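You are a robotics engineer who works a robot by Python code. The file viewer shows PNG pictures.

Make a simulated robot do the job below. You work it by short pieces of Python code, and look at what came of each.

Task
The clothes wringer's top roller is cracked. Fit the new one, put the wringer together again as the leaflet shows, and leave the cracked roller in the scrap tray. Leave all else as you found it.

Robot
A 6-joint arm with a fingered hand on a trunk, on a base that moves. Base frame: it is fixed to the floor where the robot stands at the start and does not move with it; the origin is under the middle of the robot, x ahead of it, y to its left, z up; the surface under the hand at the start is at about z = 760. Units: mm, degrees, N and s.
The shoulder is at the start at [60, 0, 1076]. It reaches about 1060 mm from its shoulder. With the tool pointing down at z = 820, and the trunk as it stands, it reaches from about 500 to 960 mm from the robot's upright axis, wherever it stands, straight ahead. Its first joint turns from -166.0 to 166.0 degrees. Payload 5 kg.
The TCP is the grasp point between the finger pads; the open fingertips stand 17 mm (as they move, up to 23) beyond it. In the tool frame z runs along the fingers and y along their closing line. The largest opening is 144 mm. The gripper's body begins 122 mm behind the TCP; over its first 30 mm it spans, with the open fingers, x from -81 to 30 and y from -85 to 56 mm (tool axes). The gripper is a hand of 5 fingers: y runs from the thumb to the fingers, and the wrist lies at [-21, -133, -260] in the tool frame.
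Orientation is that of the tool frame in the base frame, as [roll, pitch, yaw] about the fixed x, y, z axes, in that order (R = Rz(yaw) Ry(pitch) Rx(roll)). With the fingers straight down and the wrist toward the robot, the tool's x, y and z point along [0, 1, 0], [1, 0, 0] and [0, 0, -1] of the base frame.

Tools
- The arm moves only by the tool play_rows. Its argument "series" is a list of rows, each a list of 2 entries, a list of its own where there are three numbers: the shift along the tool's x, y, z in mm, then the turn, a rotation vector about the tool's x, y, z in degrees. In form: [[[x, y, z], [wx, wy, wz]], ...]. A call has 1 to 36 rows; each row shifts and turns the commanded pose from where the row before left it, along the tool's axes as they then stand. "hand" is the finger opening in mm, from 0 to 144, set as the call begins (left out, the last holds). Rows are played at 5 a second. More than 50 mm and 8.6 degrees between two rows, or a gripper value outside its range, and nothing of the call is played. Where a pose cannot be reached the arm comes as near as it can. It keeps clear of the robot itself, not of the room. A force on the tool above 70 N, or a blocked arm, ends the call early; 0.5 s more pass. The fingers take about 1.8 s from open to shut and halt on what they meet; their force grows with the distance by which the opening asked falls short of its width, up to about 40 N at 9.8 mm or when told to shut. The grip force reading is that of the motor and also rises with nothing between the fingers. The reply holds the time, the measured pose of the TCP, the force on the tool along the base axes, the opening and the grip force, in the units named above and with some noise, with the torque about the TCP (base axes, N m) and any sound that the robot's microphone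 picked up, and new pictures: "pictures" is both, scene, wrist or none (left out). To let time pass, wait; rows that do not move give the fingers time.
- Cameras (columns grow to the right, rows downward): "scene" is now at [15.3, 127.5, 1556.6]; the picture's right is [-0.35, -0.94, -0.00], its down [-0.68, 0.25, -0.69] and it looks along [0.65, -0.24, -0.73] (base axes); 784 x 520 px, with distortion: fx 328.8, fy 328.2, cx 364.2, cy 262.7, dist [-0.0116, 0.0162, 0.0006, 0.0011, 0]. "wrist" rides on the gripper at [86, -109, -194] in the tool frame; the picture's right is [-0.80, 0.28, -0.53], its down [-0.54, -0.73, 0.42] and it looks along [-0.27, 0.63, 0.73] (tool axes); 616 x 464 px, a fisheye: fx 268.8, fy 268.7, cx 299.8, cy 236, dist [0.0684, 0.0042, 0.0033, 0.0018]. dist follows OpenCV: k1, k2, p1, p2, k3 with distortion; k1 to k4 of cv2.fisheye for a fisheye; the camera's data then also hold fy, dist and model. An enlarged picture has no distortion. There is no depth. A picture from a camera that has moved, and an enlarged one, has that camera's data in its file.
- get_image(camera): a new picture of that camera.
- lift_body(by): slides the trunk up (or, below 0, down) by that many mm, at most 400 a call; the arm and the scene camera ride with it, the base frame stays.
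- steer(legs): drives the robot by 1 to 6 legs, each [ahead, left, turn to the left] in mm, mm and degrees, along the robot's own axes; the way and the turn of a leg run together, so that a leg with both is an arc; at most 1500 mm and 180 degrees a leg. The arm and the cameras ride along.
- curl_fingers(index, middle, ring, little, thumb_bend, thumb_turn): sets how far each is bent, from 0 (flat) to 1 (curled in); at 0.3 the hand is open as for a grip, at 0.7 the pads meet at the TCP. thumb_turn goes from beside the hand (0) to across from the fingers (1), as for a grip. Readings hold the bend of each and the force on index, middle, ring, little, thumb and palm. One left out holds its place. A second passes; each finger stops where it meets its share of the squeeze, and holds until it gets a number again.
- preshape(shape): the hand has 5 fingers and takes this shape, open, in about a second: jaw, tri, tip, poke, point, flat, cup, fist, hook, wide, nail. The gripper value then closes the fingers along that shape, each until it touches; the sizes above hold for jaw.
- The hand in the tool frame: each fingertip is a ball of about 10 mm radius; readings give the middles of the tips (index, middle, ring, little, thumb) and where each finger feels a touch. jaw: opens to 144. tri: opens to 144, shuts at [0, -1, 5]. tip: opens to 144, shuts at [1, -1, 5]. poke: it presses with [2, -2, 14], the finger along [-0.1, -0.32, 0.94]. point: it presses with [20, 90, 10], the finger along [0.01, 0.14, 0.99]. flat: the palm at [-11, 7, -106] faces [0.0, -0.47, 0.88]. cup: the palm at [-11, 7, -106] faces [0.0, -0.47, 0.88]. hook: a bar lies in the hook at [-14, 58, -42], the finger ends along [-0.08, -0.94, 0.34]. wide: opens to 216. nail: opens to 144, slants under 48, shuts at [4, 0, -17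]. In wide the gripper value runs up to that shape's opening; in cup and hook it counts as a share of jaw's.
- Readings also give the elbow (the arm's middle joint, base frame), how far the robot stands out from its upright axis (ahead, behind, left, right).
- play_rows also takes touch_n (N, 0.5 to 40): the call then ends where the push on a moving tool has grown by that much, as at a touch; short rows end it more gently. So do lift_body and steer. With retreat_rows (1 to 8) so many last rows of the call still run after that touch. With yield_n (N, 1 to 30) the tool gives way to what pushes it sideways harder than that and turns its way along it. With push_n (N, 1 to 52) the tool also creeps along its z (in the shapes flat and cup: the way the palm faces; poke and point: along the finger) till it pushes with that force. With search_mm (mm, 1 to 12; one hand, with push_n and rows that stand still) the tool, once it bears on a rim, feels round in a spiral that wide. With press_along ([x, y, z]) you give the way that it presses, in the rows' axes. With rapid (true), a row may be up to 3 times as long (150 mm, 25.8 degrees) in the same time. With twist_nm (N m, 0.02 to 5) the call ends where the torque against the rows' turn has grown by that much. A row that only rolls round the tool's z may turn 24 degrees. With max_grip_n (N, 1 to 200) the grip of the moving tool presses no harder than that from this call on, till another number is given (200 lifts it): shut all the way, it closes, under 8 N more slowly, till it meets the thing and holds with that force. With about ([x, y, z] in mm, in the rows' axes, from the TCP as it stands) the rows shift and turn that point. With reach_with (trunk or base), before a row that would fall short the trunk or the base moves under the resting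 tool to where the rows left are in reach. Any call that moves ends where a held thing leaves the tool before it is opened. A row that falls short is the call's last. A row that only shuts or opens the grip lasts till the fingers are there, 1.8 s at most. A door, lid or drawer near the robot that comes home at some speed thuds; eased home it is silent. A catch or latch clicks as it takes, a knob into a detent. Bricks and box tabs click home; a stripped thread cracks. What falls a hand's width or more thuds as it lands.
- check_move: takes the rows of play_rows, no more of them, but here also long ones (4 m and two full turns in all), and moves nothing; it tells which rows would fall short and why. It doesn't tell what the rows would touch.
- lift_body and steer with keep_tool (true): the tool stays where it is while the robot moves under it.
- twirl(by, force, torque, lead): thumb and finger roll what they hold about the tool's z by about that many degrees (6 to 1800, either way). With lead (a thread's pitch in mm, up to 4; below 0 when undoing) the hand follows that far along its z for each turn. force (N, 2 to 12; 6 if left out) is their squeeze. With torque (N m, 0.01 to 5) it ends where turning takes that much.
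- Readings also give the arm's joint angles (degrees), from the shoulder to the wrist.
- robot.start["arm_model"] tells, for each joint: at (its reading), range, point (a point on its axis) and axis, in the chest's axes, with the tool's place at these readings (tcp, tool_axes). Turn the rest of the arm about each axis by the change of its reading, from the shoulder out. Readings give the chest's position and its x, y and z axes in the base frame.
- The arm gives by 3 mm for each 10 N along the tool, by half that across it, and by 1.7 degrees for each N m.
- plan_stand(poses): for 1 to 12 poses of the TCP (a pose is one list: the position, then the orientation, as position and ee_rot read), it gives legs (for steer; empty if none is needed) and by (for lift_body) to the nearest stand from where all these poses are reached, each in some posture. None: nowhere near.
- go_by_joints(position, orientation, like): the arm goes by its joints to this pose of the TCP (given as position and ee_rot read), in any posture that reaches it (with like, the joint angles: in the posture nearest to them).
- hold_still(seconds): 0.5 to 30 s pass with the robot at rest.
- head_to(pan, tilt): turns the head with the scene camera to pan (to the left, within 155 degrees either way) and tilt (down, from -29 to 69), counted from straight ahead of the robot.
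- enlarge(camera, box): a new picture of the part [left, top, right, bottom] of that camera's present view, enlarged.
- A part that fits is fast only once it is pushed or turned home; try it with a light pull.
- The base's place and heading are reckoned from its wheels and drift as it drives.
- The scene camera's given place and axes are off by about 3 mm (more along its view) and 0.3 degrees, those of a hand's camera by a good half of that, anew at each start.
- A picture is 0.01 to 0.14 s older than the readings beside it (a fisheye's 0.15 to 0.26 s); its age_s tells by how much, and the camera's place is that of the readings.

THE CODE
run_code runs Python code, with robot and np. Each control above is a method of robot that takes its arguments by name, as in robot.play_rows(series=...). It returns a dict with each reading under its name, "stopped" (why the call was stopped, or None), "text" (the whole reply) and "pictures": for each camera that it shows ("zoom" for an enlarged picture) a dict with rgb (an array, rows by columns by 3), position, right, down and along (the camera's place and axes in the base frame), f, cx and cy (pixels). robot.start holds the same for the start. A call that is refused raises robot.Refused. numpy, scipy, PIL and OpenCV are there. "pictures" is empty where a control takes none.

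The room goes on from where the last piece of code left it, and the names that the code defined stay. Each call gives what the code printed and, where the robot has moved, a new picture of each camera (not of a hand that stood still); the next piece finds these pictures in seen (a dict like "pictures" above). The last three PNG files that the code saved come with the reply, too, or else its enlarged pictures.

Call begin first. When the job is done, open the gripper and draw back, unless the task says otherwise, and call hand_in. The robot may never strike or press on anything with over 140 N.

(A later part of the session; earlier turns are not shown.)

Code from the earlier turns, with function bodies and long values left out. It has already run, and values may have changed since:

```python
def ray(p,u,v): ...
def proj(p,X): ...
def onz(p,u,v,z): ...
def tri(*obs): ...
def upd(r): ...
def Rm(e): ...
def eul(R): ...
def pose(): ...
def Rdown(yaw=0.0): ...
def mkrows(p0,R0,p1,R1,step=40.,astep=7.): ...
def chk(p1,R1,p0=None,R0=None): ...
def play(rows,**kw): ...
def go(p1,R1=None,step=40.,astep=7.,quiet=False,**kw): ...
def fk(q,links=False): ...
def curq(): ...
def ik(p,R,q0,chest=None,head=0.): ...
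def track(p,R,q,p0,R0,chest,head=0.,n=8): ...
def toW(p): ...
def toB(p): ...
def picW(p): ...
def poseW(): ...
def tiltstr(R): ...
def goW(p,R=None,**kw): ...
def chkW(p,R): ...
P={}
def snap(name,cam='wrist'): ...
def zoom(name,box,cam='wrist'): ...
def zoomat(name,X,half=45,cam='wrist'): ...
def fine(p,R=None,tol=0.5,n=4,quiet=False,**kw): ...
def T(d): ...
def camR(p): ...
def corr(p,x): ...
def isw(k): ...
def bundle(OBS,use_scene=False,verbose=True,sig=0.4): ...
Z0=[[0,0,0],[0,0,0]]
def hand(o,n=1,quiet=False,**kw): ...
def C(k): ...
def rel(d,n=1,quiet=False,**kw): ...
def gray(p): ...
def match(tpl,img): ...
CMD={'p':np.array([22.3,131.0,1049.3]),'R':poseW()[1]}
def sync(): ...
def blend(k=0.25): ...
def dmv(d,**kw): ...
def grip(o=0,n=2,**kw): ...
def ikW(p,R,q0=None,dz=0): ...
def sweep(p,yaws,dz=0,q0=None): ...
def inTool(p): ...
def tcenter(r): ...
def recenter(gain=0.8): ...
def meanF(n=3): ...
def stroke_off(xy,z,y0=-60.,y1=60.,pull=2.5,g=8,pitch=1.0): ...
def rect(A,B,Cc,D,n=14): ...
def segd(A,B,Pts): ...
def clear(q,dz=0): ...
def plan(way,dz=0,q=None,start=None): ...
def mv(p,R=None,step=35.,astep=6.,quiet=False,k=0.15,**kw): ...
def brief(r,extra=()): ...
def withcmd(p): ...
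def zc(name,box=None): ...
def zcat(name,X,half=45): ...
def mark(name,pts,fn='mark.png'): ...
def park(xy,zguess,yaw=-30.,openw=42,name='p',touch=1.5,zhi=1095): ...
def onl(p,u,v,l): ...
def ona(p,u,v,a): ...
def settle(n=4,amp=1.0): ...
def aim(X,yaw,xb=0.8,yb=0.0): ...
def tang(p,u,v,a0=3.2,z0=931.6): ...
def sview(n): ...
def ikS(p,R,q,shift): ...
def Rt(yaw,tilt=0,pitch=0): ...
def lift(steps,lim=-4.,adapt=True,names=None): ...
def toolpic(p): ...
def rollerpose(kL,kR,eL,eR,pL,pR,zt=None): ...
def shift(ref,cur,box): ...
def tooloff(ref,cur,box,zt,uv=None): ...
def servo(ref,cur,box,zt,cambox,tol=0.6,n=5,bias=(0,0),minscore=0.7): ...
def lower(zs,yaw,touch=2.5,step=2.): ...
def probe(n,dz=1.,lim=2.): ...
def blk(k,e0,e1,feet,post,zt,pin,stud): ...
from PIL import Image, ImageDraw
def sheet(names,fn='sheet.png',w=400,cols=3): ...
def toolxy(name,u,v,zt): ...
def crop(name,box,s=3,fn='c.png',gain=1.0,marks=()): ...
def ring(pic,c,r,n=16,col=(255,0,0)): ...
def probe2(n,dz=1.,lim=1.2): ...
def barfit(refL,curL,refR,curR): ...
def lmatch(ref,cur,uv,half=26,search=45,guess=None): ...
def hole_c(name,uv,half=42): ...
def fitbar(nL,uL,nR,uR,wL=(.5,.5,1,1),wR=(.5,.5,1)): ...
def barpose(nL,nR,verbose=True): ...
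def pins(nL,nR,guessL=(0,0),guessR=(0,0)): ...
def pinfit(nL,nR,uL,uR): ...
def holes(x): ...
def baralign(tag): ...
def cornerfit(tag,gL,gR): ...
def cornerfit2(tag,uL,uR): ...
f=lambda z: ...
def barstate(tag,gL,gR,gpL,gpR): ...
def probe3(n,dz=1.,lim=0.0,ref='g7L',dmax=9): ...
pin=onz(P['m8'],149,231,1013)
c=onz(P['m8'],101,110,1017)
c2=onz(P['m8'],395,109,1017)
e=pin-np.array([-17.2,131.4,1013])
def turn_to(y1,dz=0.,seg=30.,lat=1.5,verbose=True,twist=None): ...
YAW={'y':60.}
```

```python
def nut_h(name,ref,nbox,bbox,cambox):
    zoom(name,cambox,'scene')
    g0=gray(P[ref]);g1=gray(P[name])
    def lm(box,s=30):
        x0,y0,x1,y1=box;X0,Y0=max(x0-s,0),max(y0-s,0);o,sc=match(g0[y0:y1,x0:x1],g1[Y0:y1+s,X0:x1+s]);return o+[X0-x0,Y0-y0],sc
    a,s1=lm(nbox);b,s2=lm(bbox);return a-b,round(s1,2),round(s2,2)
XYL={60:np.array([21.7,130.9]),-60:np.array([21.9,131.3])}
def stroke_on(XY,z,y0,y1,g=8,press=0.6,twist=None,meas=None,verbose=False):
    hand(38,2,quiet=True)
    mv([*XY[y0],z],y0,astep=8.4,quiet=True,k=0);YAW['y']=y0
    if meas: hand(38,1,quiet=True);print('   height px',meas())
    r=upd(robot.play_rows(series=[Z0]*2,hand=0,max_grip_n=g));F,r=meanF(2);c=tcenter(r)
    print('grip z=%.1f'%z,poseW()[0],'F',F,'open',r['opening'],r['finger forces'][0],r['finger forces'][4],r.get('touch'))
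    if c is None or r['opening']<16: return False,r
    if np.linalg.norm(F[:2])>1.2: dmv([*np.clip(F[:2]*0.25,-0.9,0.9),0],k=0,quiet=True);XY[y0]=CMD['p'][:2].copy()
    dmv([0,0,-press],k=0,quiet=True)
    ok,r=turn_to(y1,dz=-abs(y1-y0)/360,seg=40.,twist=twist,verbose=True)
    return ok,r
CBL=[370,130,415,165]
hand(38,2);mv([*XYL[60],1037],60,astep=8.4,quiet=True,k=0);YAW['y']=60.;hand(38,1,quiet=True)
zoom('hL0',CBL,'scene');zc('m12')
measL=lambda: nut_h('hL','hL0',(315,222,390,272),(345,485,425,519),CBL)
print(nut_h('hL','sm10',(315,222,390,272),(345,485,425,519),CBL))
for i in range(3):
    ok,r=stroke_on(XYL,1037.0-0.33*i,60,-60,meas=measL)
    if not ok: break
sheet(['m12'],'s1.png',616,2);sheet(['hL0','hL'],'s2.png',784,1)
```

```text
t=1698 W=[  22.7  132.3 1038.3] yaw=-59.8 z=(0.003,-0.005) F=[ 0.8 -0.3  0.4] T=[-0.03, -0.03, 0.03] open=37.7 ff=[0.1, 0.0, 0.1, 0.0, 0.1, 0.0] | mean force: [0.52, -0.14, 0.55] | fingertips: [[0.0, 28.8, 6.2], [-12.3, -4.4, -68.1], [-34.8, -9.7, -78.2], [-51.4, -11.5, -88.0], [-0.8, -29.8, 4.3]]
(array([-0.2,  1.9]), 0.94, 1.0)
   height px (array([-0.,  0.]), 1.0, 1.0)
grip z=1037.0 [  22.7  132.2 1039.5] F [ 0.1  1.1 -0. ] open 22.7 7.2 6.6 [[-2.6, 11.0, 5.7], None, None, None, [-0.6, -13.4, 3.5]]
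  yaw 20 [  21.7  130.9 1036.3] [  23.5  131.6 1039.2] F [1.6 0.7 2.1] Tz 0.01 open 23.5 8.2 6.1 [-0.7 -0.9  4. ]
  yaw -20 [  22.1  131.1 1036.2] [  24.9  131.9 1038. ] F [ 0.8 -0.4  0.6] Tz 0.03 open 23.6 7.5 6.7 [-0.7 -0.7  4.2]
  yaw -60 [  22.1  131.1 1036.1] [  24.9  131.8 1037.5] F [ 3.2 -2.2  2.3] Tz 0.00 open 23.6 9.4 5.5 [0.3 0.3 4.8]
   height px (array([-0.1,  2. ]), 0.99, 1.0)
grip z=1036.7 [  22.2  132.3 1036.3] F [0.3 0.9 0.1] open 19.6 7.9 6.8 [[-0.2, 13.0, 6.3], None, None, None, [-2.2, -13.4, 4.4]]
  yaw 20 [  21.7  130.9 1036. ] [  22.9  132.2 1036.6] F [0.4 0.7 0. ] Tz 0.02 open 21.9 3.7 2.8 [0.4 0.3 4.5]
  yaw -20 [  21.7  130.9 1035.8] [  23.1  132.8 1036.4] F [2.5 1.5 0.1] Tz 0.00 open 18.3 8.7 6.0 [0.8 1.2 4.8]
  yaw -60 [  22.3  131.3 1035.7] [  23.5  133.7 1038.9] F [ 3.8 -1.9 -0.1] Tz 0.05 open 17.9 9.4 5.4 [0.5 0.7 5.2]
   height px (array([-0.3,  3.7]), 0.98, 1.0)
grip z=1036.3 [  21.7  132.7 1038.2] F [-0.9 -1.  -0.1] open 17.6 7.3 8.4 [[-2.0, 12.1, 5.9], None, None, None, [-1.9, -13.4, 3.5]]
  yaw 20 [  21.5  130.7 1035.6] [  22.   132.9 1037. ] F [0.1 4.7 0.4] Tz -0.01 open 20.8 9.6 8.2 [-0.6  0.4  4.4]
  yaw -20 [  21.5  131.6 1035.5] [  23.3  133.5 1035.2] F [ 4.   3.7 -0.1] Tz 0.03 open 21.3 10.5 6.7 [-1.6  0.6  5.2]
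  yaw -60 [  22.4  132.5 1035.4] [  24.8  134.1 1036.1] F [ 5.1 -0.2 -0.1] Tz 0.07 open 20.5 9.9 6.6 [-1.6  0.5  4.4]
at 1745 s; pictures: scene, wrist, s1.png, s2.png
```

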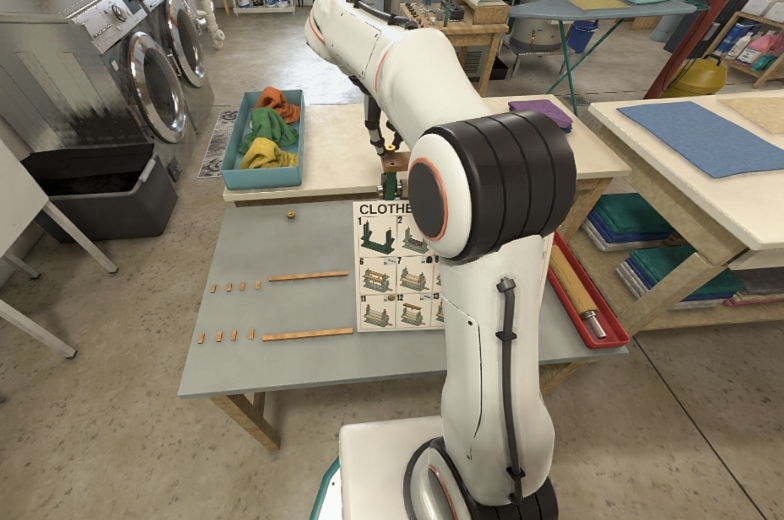

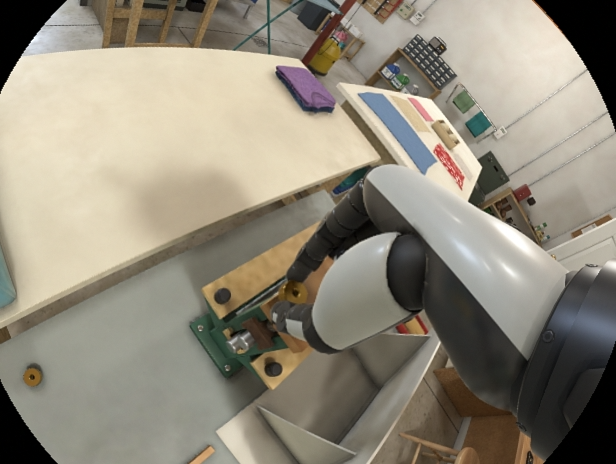

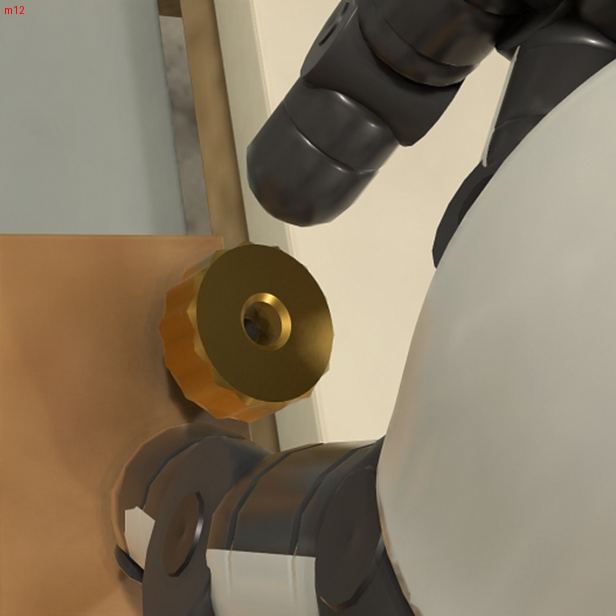

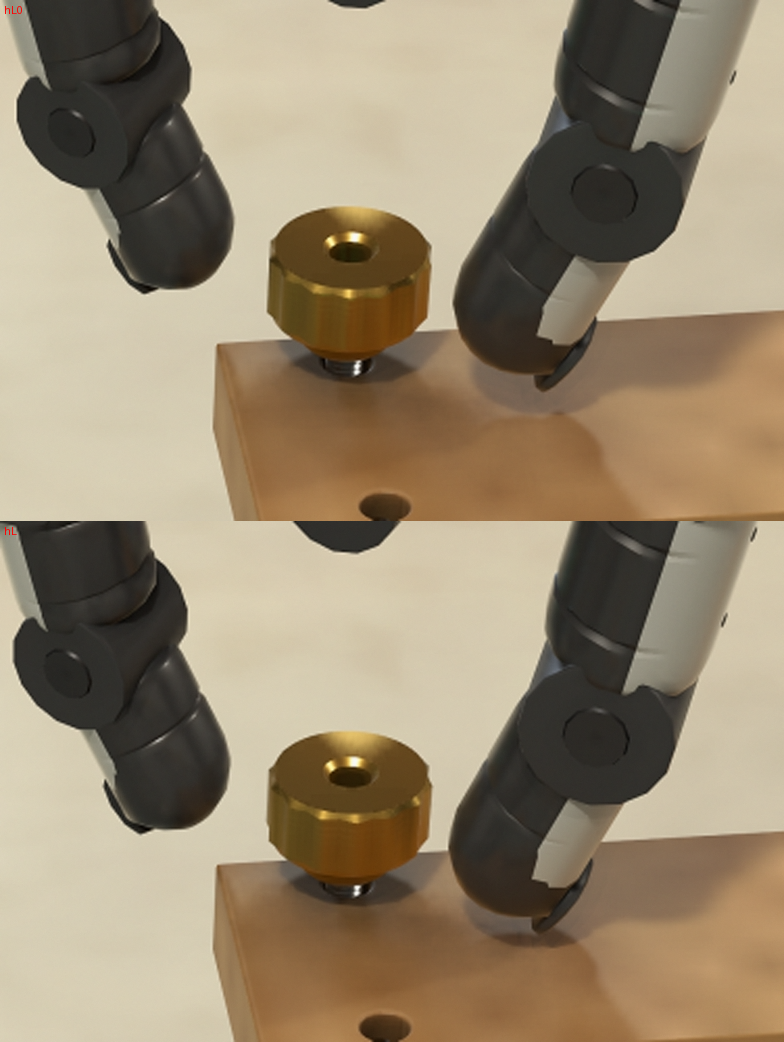

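```python
def stroke_on(XY,z,y0,y1,g=8,press=0.0,twist=None,meas=None,ct=(0.3,0.2),dzs=None,seg=40.):
    hand(38,2,quiet=True)
    mv([*XY[y0],z],y0,astep=8.4,quiet=True,k=0);YAW['y']=y0
    if meas: hand(38,1,quiet=True);print('   height px',meas())
    r=upd(robot.play_rows(series=[Z0]*2,hand=0,max_grip_n=g));F,r=meanF(2);c=tcenter(r)
    print('grip z=%.1f'%z,poseW()[0],'F',F,'open',r['opening'],r['finger forces'][0],r['finger forces'][4],r.get('touch'))
    if c is None or r['opening']<15: return False,r
    cc=c[:2]-np.array(ct);XY[y0]=XY[y0]+0.5*(Rdown(y0)@[cc[0],cc[1],0])[:2]
    if np.linalg.norm(F[:2])>1.2: dmv([*np.clip(F[:2]*0.25,-0.9,0.9),0],k=0,quiet=True)
    if press: dmv([0,0,-press],k=0,quiet=True)
    ok,r=turn_to(y1,dz=-abs(y1-y0)/360 if dzs is None else dzs,seg=seg,twist=twist,verbose=True)
    return ok,r
XYL[60]=np.array([22.7,129.6])
for i in range(6):
    ok,r=stroke_on(XYL,max(1035.8-0.2*i,1035.2),60,-60,meas=measL)
    if not ok or abs(r['wrist_torque'][2])>0.15: break
print(XYL)
sheet(['hL0','hL'],'s2.png',784,1)
```

```text
height px (array([-0.4,  5.6]), 0.96, 1.0)
grip z=1035.8 [  23.3  131.9 1036.2] F [1.4 1.2 0.1] open 19.5 8.3 6.5 [[1.6, 12.4, 5.5], None, None, None, [-0.7, -12.7, 3.8]]
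  yaw 20 [  23.1  129.9 1035.7] [  24.8  131.4 1036.2] F [-0.4  2.3  0. ] Tz 0.01 open 20.1 7.4 7.1 [ 0.6 -0.8  5.1]
  yaw -20 [  22.9  130.5 1035.6] [  24.5  131.7 1036.1] F [-1.3 -1.3 -0.2] Tz 0.02 open 20.2 7.0 7.1 [-0.1 -0.2  4.6]
  yaw -60 [  22.6  130.2 1035.5] [  22.4  131.3 1034.2] F [ 0.6 -2.   1. ] Tz 0.01 open 20.2 8.5 6.0 [0.3 0.2 5.3]
   height px (array([-0.4,  7.4]), 0.97, 1.0)
grip z=1035.6 [  22.6  131.4 1036. ] F [ 0.4 -0.4 -0. ] open 23.0 5.9 6.3 [[-0.8, 12.0, 5.3], None, None, None, [1.7, -12.1, 3.7]]
  yaw 20 [  22.5  129.5 1035.5] [  22.9  131.9 1036.1] F [-2.   0.5  0.3] Tz 0.03 open 22.6 5.9 6.9 [1.3 0.6 4.7]
  yaw -20 [  22.   129.6 1035.4] [  22.   132.7 1036.8] F [2.2 1.2 0.3] Tz 0.02 open 22.6 7.2 5.4 [1.  1.5 4.7]
  yaw -60 [  22.6  129.9 1035.3] [  22.4  133.1 1036.8] F [ 1.4  1.1 -0.3] Tz 0.04 open 22.5 6.3 6.4 [0.8 1.2 4.3]
   height px (array([-0.5,  9.4]), 0.94, 1.0)
grip z=1035.4 [  22.4  132.5 1035. ] F [-0.3  1.1  0.1] open 24.1 7.0 6.0 [[-0.4, 13.3, 5.3], None, None, None, [-1.8, -13.0, 4.0]]
  yaw 20 [  22.4  129.4 1035.3] [  24.8  131.4 1036.3] F [-0.  -0.2 -0.2] Tz 0.01 open 21.9 2.7 2.7 [ 0.6 -0.7  4.8]
  yaw -20 [  22.4  129.4 1035.2] [  24.6  131.3 1036.3] F [0.3 1.6 0.2] Tz 0.02 open 20.8 3.1 3.2 [0.3 0.2 5.2]
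  yaw -60 [  22.5  129.8 1035.1] [  22.6  132.6 1035.3] F [ 1.6 -1.8 -0.2] Tz 0.01 open 21.1 8.1 5.8 [0.9 0.8 4.9]
   height px (array([-0.7, 11. ]), 0.98, 1.0)
grip z=1035.2 [  23.7  131.5 1037.1] F [ 0.8  1.1 -0. ] open 20.3 8.1 7.1 [[-0.9, 12.7, 6.0], None, None, None, [1.4, -13.6, 4.6]]
  yaw 20 [  23.2  129.3 1035.1] [  23.5  131.5 1037. ] F [ 1.  -1.  -0.2] Tz 0.05 open 20.1 7.5 7.2 [ 0.6 -0.8  4.8]
  yaw -20 [  23.2  129.3 1035. ] [  23.4  131.5 1036.8] F [ 0.9 -1.   0.1] Tz 0.03 open 20.1 7.8 7.2 [ 1.  -0.6  5.2]
  yaw -60 [  23.2  129.3 1034.9] [  23.5  131.7 1036.7] F [ 0.5 -0.1 -0.2] Tz 0.03 open 20.8 7.9 7.1 [ 0.2 -0.5  5. ]
   height px (array([-0.8, 12.9]), 0.99, 1.0)
grip z=1035.2 [  23.1  132.4 1037.4] F [ 1.3  2.6 -0.2] open 19.7 8.8 6.1 [[1.2, 12.2, 6.4], None, None, None, [-2.5, -14.1, 4.0]]
  yaw 20 [  23.2  129.4 1035.1] [  25.3  131.8 1037.9] F [0.2 0.4 0.3] Tz -0.01 open 18.9 7.0 6.5 [ 0.5 -1.1  4.7]
  yaw -20 [  23.2  129.4 1035. ] [  25.1  131.3 1035.3] F [ 0.4 -0.9  0.4] Tz 0.05 open 18.7 7.8 6.6 [-0.3 -1.   5. ]
  yaw -60 [  23.2  129.4 1034.9] [  22.8  130.5 1035.9] F [-0.2 -2.1  0.4] Tz -0.03 open 20.8 7.7 5.5 [ 2.1 -0.5  5.2]
   height px (array([-0.9, 14.7]), 0.97, 1.0)
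grip z=1035.2 [  23.8  130.3 1035.1] F [ 0.6  0.9 -0.4] open 19.3 8.1 7.0 [[-0.5, 13.2, 5.7], None, None, None, [1.8, -11.2, 4.1]]
  yaw 20 [  23.   128.  1035.1] [  23.8  130.5 1036.1] F [-1.6  0.1 -0. ] Tz 0.01 open 20.9 6.1 7.7 [0.9 0.3 4.7]
  yaw -20 [  22.6  128.  1035. ] [  24.   130.7 1036.2] F [-2.4  1.3 -0.3] Tz 0.03 open 20.9 5.5 8.4 [ 0.5 -0.2  3.9]
  yaw -60 [  22.   128.4 1034.9] [  23.1  129.7 1034.6] F [-0.4 -1.2  0.1] Tz 0.03 open 20.8 7.3 6.5 [0.8 0.8 4.7]
{60: array([ 23. , 128.4]), -60: array([ 21.9, 131.3])}
at 1840 s; pictures: scene, wrist, s2.png
```

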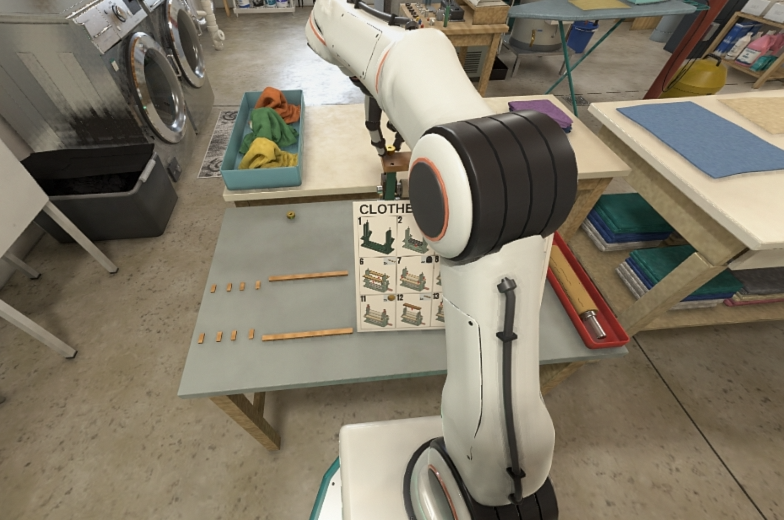

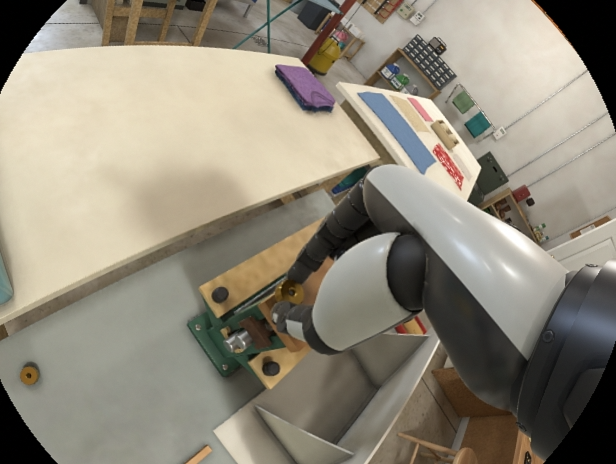

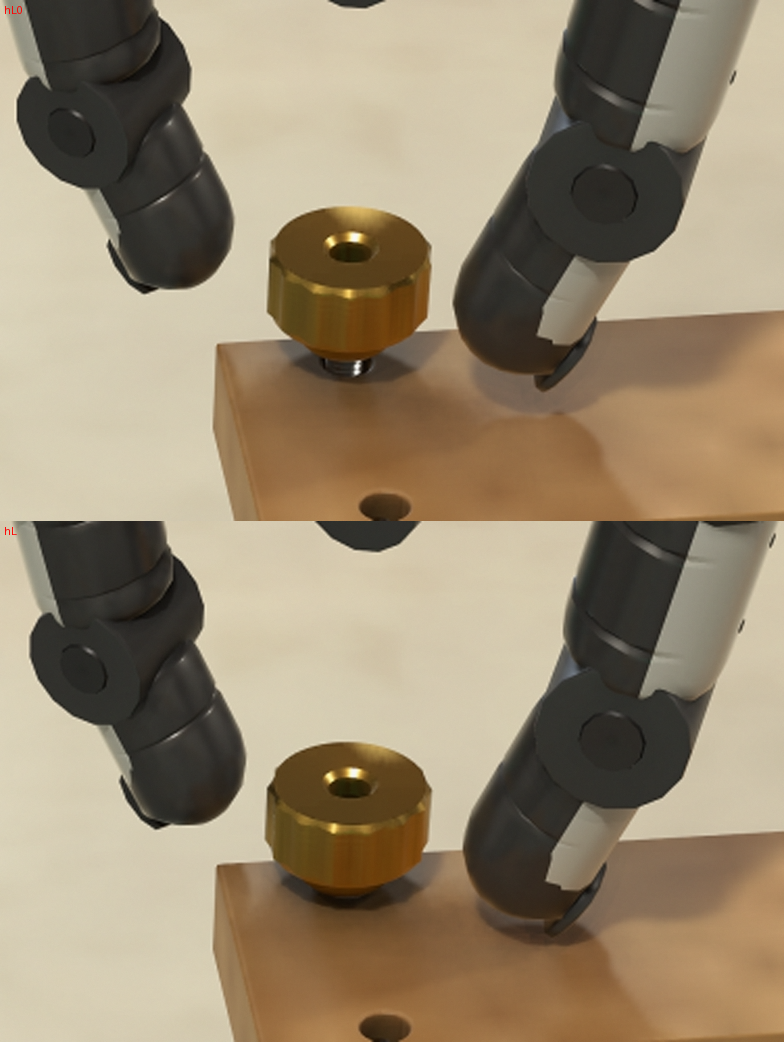

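```python
def turn_to(y1,dz=0.,seg=30.,lat=1.5,verbose=True,twist=None,tlim=None):
    tlim=TL['t'] if tlim is None else tlim
    y0=YAW['y'];n=int(np.ceil(abs(y1-y0)/seg));out=[]
    for i in range(1,n+1):
        y=y0+(y1-y0)*i/n;kw={} if twist is None else dict(twist_nm=twist)
        r=mv(CMD['p']+[0,0,dz/n],y,astep=7.6,quiet=True,k=0,**kw);YAW['y']=y
        if r['stopped']:
            brief(r);return False,r
        T1=r['wrist_torque'][2]
        F,r=meanF(2);c=tcenter(r);T=(T1+r['wrist_torque'][2])/2
        snd=[l for l in r['text'].split('\n') if 'sound' in l or 'heard' in l]
        if verbose: print('  yaw %.0f'%y,poseW()[0],'F',F,'Tz %.2f %.2f'%(T1,r['wrist_torque'][2]),'open',r['opening'],r['finger forces'][0],r['finger forces'][4],r.get('touch')[0] if c is not None else None,r.get('touch')[4] if c is not None else None,snd)
        if c is None or abs(T)>tlim: return False,r
        if np.linalg.norm(F[:2])>lat: dmv([*np.clip(F[:2]*0.25,-0.9,0.9),0],k=0,quiet=True)
    return True,r
TL={'t':0.11}
for i in range(4):
    ok,r=stroke_on(XYL,1035.0,60,-60,meas=measL,seg=20.,dzs=-0.1)
    if not ok: break
zc('m13');zoom('sm13',CBL,'scene');sheet(['m13','sm13'],'s2.png',616,2)
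```

```text
height px (array([-1. , 16.6]), 0.98, 1.0)
grip z=1035.0 [  23.4  131.7 1035.8] F [ 2.   1.9 -0.1] open 20.0 8.9 6.5 [[-1.0, 11.9, 7.0], None, None, None, [-0.5, -13.4, 3.9]]
  yaw 40 [  23.5  132.8 1036.4] F [0.5 0.4 0.1] Tz 0.03 0.03 open 19.7 7.9 6.8 [0.4, 11.7, 5.2] [-0.5, -14.6, 4.1] []
  yaw 20 [  23.5  132.6 1036.5] F [ 1.1 -1.3  0.5] Tz 0.05 0.03 open 19.5 7.8 7.0 [0.1, 12.0, 5.8] [-1.3, -14.2, 3.9] []
  yaw 0 [  25.2  133.  1036.7] F [-0.2 -0.4 -0.9] Tz 0.05 0.03 open 19.3 7.1 7.0 [-0.2, 11.4, 6.2] [-0.8, -14.8, 3.9] []
  yaw -20 [  24.6  131.6 1035.5] F [ 2.1 -0.1  1.9] Tz 0.01 0.06 open 19.6 9.2 6.5 [0.1, 11.4, 5.7] [-1.7, -13.4, 4.1] []
  yaw -40 [  25.6  130.2 1036.3] F [-1.   0.3  2.4] Tz -0.03 0.00 open 19.6 7.6 7.6 [1.1, 10.6, 5.8] [-2.0, -15.1, 3.8] []
  yaw -60 [  25.7  130.4 1035.9] F [ 0.7 -1.9  2.6] Tz 0.05 0.03 open 19.3 8.8 5.7 [1.8, 11.5, 6.5] [-1.8, -14.1, 3.8] []
   height px (array([-1. , 18.3]), 0.97, 1.0)
grip z=1035.0 [  23.5  131.3 1035.7] F [ 0.8  0.7 -0.1] open 18.8 7.6 6.5 [[-0.4, 11.9, 5.9], None, None, None, [1.1, -12.4, 4.0]]
  yaw 40 [  23.8  130.9 1035.6] F [-0.1  2.2  0.4] Tz 0.03 0.03 open 19.0 8.1 6.9 [0.2, 12.2, 5.6] [1.3, -12.9, 4.0] []
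  yaw 20 [  24.6  130.7 1036.5] F [-1.4  0.4  0.1] Tz -0.02 0.03 open 18.9 6.8 7.6 [-0.1, 10.9, 6.0] [0.9, -12.6, 3.6] []
  yaw 0 [  24.2  131.1 1035.3] F [-2.3  1.4  0.1] Tz 0.00 0.03 open 18.9 6.0 8.4 [0.2, 11.0, 5.7] [0.9, -14.0, 5.9] []
  yaw -20 [  23.   130.6 1036.3] F [ 0.4 -0.9 -0.9] Tz 0.02 -0.02 open 16.8 7.3 6.7 [0.0, 11.9, 5.6] [1.1, -11.8, 3.7] []
  yaw -40 [  23.   130.3 1036.6] F [-0.9 -0.9 -1.6] Tz 0.03 0.03 open 16.8 6.8 6.1 [-0.4, 11.4, 6.2] [0.1, -12.2, 4.6] []
  yaw -60 [  22.8  130.5 1036.5] F [-0.6 -3.1 -0. ] Tz 0.01 0.00 open 16.7 8.1 5.9 [0.4, 12.7, 6.2] [1.1, -12.1, 5.0] []
   height px (array([-1.1, 20.2]), 0.97, 1.0)
grip z=1035.0 [  23.4  130.4 1036.9] F [0.9 0.7 0.2] open 21.5 6.5 5.9 [[-0.6, 13.2, 5.9], None, None, None, [0.1, -13.1, 3.5]]
  yaw 40 [  23.4  130.2 1036.8] F [0.3 1.3 0. ] Tz 0.02 0.01 open 21.6 7.1 6.4 [-0.2, 12.7, 5.5] [1.0, -13.2, 3.1] []
  yaw 20 [  23.9  130.4 1037.2] F [-0.9 -0.8  0.2] Tz 0.02 0.02 open 21.0 5.7 7.4 [-1.0, 13.1, 5.6] [0.2, -13.4, 4.2] []
  yaw 0 [  23.1  131.6 1036.9] F [-1.8 -1.2  0.1] Tz 0.02 0.03 open 20.5 6.0 7.3 [-0.3, 12.3, 5.8] [-0.6, -13.2, 4.7] []
  yaw -20 [  23.5  130.6 1036.7] F [-0.6  2.2  0.2] Tz 0.07 0.06 open 20.6 6.9 7.6 [-0.2, 13.8, 6.1] [0.6, -13.2, 4.2] []
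  yaw -40 [  23.1  131.7 1035.2] F [ 0.7  1.  -0.4] Tz 0.00 -0.01 open 22.2 2.2 3.2 [3.0, 12.7, 6.8] [1.2, -12.8, 4.4] []
  yaw -60 [  21.9  131.6 1036.6] F [2.3 0.3 1.1] Tz 0.08 0.06 open 21.9 6.9 5.8 [0.9, 11.6, 5.4] [-0.8, -11.7, 3.9] []
   height px (array([-0.8, 21.6]), 0.94, 0.99)
grip z=1035.0 [  22.6  130.7 1036.9] F [ 0.3  1.6 -0.3] open 19.9 8.7 7.3 [[-0.7, 13.2, 5.8], None, None, None, [0.5, -12.3, 4.7]]
  yaw 40 [  23.2  131.8 1038. ] F [-0.3  1.9 -0.1] Tz 0.10 0.09 open 20.5 8.9 7.2 [-0.7, 12.9, 6.1] [-1.4, -12.7, 5.0] []
  yaw 20 [  24.1  132.1 1037.6] F [-0.2  2.5  0.1] Tz 0.04 0.04 open 21.3 7.7 7.2 [0.7, 13.4, 5.7] [-1.1, -13.2, 6.4] []
  yaw 0 [  23.8  132.2 1038. ] F [0.9 0.6 2.3] Tz 0.10 0.12 open 18.6 8.9 8.1 [0.0, 10.7, 5.6] [-1.6, -13.3, 6.2] []
  yaw -20 [  23.9  130.9 1039.3] F [ 0.4 -0.4  1.9] Tz 0.12 0.17 open 18.5 9.0 8.8 [-0.6, 12.0, 5.4] [1.4, -12.6, 6.2] []
at 1914 s; pictures: scene, wrist, s2.png
```

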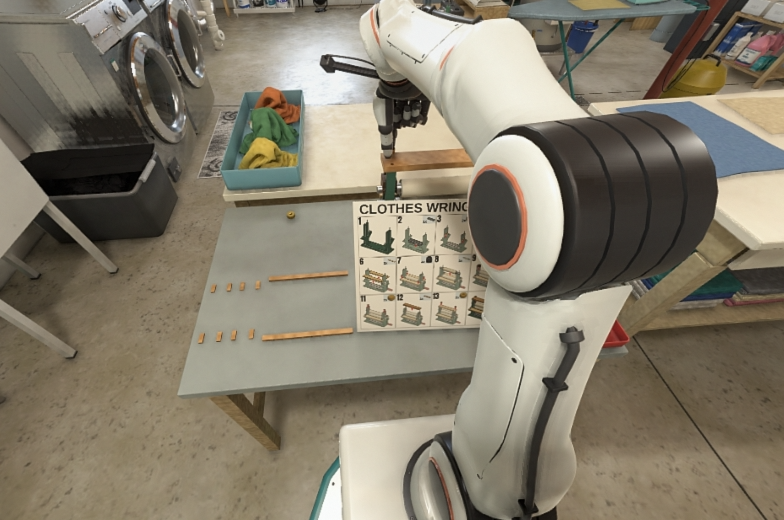

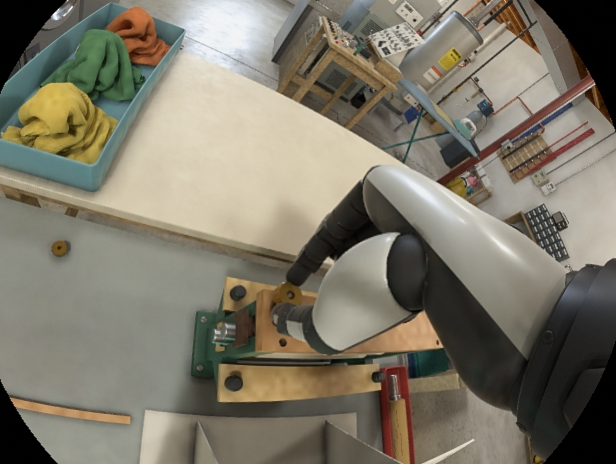

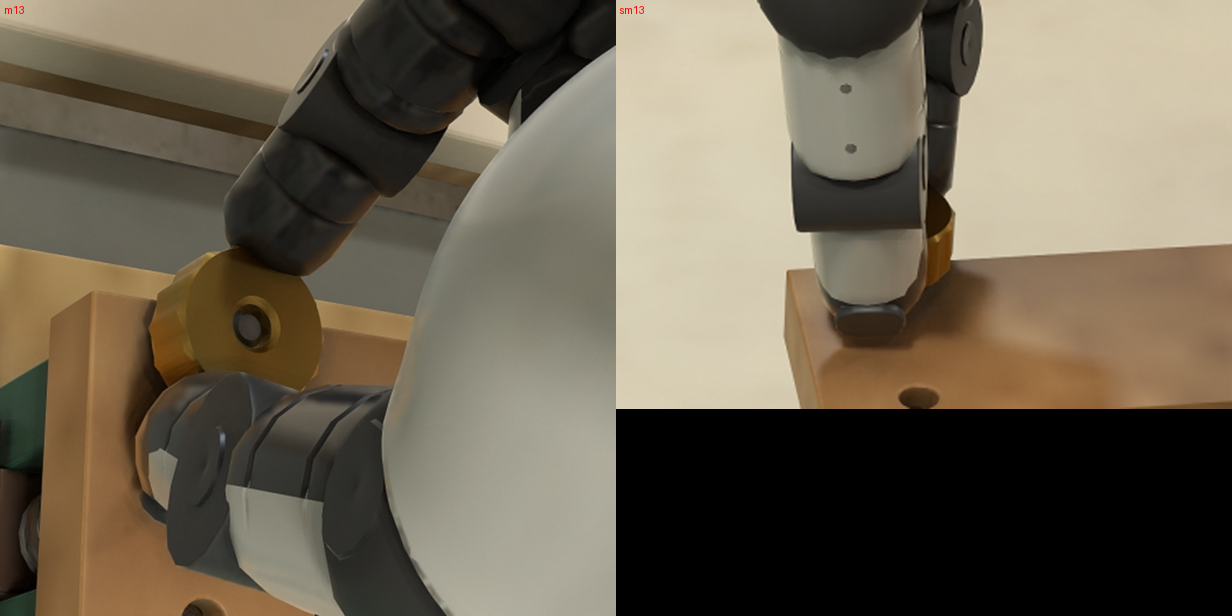

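```python
hand(38,2,quiet=True)
mv([*XYL[60],1037],60,astep=8.4,quiet=True,k=0);YAW['y']=60.;print(measL())
settle(6)
mv([23.2,131.4,1036],60,quiet=True,k=0);F,r=meanF(2);print(poseW()[0],F,r.get('touch'))
zc('m14')
sheet(['m14','hL'],'s2.png',616,2)
```

```text
(array([-0.7, 22. ]), 0.9, 0.99)
  settle [-0.1  3.8  2.7] [-0.02, -0.23, 0.62]
[  23.2  129.9 1036.4] [ 0.1  0.1 -0.1] None
at 1923 s; pictures: scene, wrist, s2.png
```

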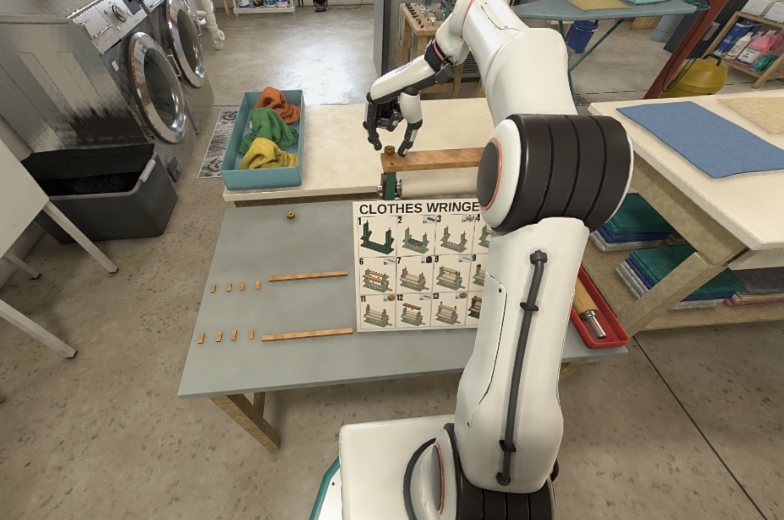

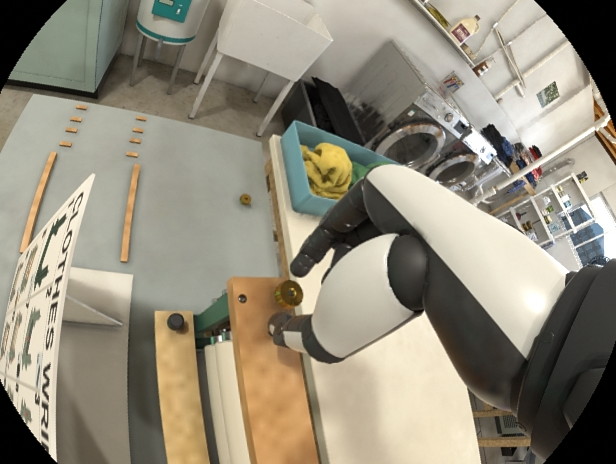

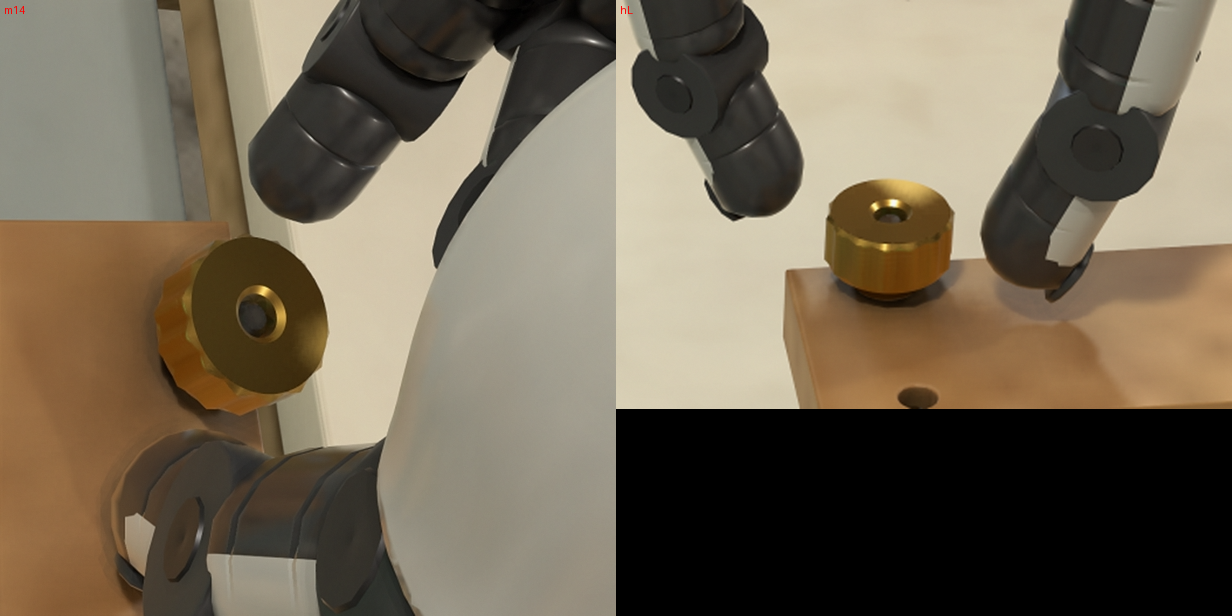

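```python
print(toolxy('m14',261,312,2.3))
dmv([0,0,-0.8],k=0,quiet=True);F,r=meanF(2);print(F,r.get('touch'))
r=grip(0,2,max_grip_n=8);r=grip(0,2,max_grip_n=13)
zoom('k0',CBL,'scene');zc('k0w')
TL['t']=0.25
ok,r=turn_to(20,dz=0,seg=5.)
zc('k1w')
hand(38,2,quiet=True);mv(CMD['p']+[0,0,1.5],60,astep=8.4,quiet=True,k=0);YAW['y']=60.;hand(38,1,quiet=True);print(measL())
sheet(['k0w','k1w','k0','hL'],'s2.png',616,2)
```

```text
[0.8 0.1 2.3]
[-0.  -0.2  0.5] [None, None, None, None, [5.3, -35.1, 17.6]]
t=1925 W=[  24.9  131.4 1034.7] yaw=59.9 z=(0.002,-0.003) F=[-1.3 -1.   1.1] T=[-0.05, 0.01, 0.0] open=20.6 ff=[6.9, 0.0, 0.0, 0.0, 8.5, 0.0] | mean force: [-0.31, -0.33, 1.14] | touch: [[-0.2, 12.7, 5.8], None, None, None, [1.1, -13.9, 6.3]]
   tips [1.2, 20.9, 6.2] [-0.2, -20.8, 5.5]
t=1926 W=[  24.9  131.6 1034.5] yaw=59.9 z=(0.002,-0.003) F=[-1.2 -0.6  0. ] T=[-0.01, 0.02, 0.04] open=20.1 ff=[12.2, 0.0, 0.1, 0.1, 14.0, 0.0] | mean force: [-1.16, -0.56, 1.22] | touch: [[0.2, 13.7, 6.5], None, None, None, [0.9, -14.0, 6.6]]
   tips [0.3, 19.8, 6.9] [-0.3, -21.0, 4.4]
  yaw 55 [  24.5  131.9 1034.5] F [-0.9 -1.9  3.5] Tz 0.04 0.03 open 20.1 11.9 16.5 [0.0, 13.4, 5.9] [-0.4, -15.6, 7.0] []
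  yaw 50 [  23.   131.8 1034. ] F [1.9 0.5 2. ] Tz 0.08 0.09 open 20.2 13.6 13.8 [1.2, 14.1, 6.2] [-1.6, -14.6, 5.9] []
  yaw 45 [  23.3  130.2 1034.5] F [-0.3 -0.8  0.1] Tz 0.07 0.07 open 21.0 10.0 12.3 [1.9, 12.6, 4.7] [-0.6, -12.6, 4.0] []
  yaw 40 [  23.4  130.7 1034.4] F [-1.5 -2.1  0.3] Tz 0.13 0.13 open 21.2 9.8 13.3 [0.6, 11.9, 5.1] [0.1, -13.5, 4.8] []
  yaw 35 [  23.4  130.6 1034.4] F [-1.3 -1.4  0.3] Tz 0.15 0.16 open 21.0 10.4 13.4 [0.8, 12.3, 4.9] [0.9, -13.2, 5.0] []
  yaw 30 [  23.   130.7 1034.7] F [ 0.3 -0.4 -0.1] Tz 0.16 0.16 open 20.0 11.5 11.8 [1.3, 12.1, 5.2] [-0.5, -12.5, 2.8] []
  yaw 25 [  23.   130.5 1034.6] F [-0.1 -1.5 -0.2] Tz 0.16 0.15 open 20.0 11.7 12.4 [0.3, 12.1, 5.3] [0.8, -12.4, 4.0] []
  yaw 20 [  23.1  129.8 1034.6] F [-0.1  1.6  2.1] Tz 0.14 0.17 open 20.0 12.8 14.5 [-0.2, 12.7, 5.0] [2.1, -13.9, 5.9] []
(array([ 0.2, 22. ]), 0.96, 0.99)
at 1942 s; pictures: scene, wrist, s2.png
```

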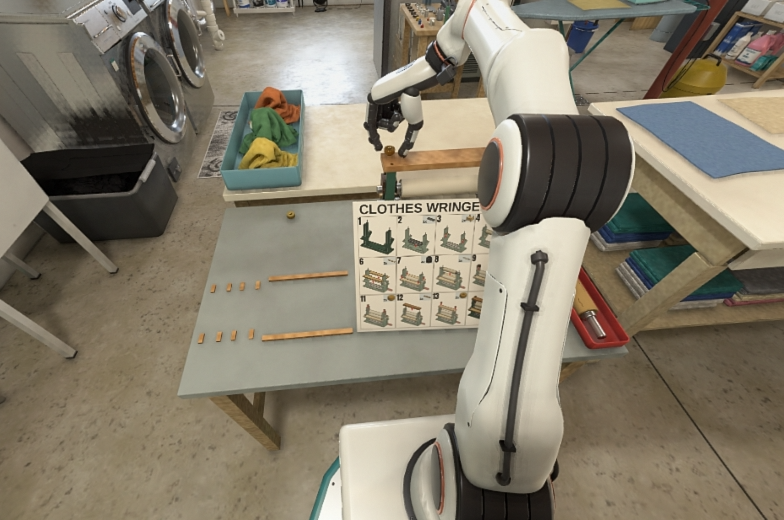

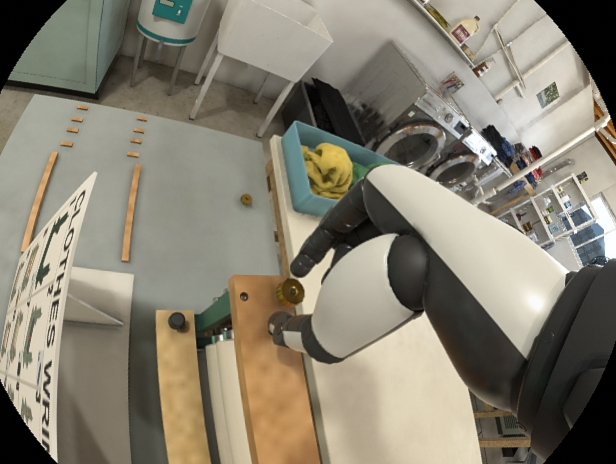

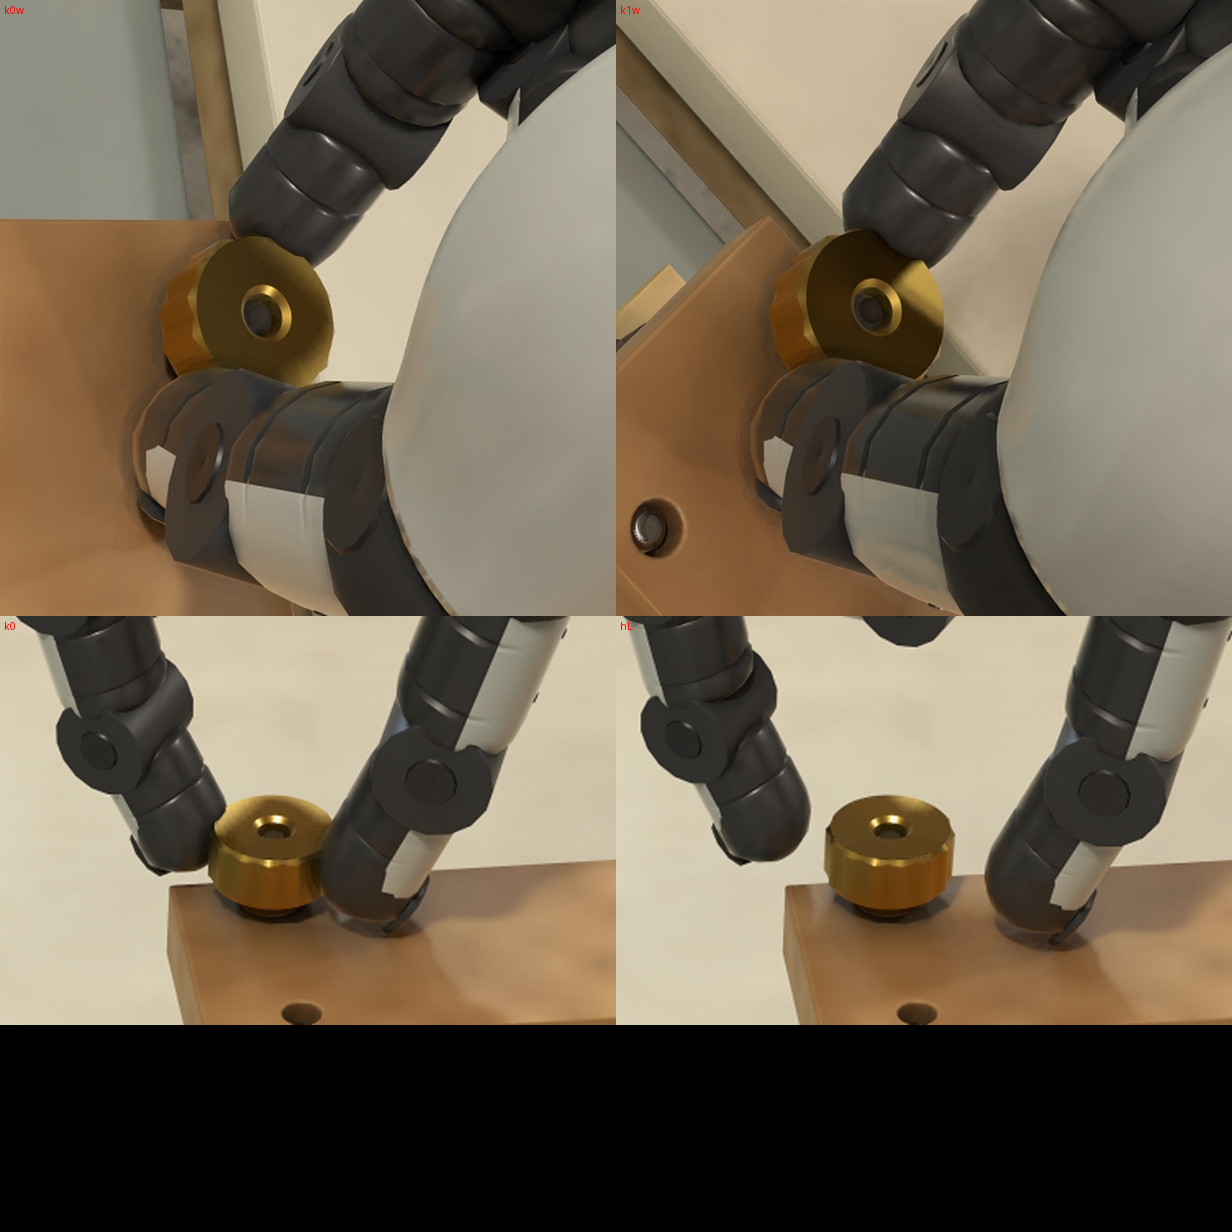

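```python
def strip(items,fn,s=3,gain=1.3):
    ims=[]
    for n,box in items:
        a=np.clip(np.asarray(P[n]['rgb']).astype(float)*gain,0,255).astype('uint8');im=Image.fromarray(a).crop(box);im=im.resize((int(im.width*s),int(im.height*s)),Image.BICUBIC);ImageDraw.Draw(im).text((4,4),n,fill=(255,0,0));ims.append(im)
    S=Image.new('RGB',(sum(i.width for i in ims),max(i.height for i in ims)));x=0
    for i in ims: S.paste(i,(x,0));x+=i.width
    S.save(fn)
zc('k2w')
strip([('m14',(145,220,345,420)),('k2w',(155,210,355,410))],'c.png',3,1.6)
strip([('k0',(250,210,450,400)),('hL',(250,210,450,400))],'c2.png',3,1.4)
keys=list(P.keys());print(keys[:keys.index('n6')+1])
for k in keys[:keys.index('n6')+1]: print(k,P[k]['rgb'].shape[:2],P[k]['position'],round(P[k]['f']))
```

```text
['s0', '_wrist', 'a1', 'a2', 'a3', 'a4', 'w4', 's4', 's4z', 'a5', 'a6', 'a7', 'a8', 'a9', 'tipsclosed', 'n1', 't', 'n2', 'n3', 'n4', 'n5', 'n6']
s0 (521, 784) [-668.4  247.2 1649.6] 1982
_wrist (464, 616) [ -50.  -114.8 1216.6] 269
a1 (616, 616) [-100.   -38.7 1304. ] 1300
a2 (616, 616) [ -96.9  212.8 1309.5] 1280
a3 (616, 616) [ -99.2  215.1 1302.7] 1292
a4 (616, 616) [  76.9  436.5 1127. ] 1574
w4 (464, 616) [  77.1  436.4 1127.2] 269
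s4 (616, 616) [-14.3 460.  990. ] 1570
s4z (521, 784) [-668.5  250.3 1649.3] 1219
a5 (616, 616) [  34.2  406.7 1092.4] 1256
a6 (616, 616) [  31.8  364.1 1258.8] 1574
a7 (616, 616) [ -28.   286.  1270.7] 1950
a8 (616, 616) [-138.9  139.4 1269.3] 1896
a9 (616, 616) [-137.5  155.8 1271.4] 1912
tipsclosed (616, 616) [ -87.7  219.9 1267.4] 1570
n1 (616, 616) [ -87.5  216.3 1243.5] 1549
t (616, 616) [ -87.6  218.8 1264.5] 1570
n2 (616, 616) [ -86.5  216.9 1228.9] 1570
n3 (616, 616) [ -86.5  217.  1230.2] 1570
n4 (616, 616) [ -85.6  215.9 1230.4] 1570
n5 (616, 616) [ -85.7  220.  1228.9] 1570
n6 (616, 616) [-103.9   78.6 1230.5] 1570
at 1942 s; pictures: c.png, c2.png
```

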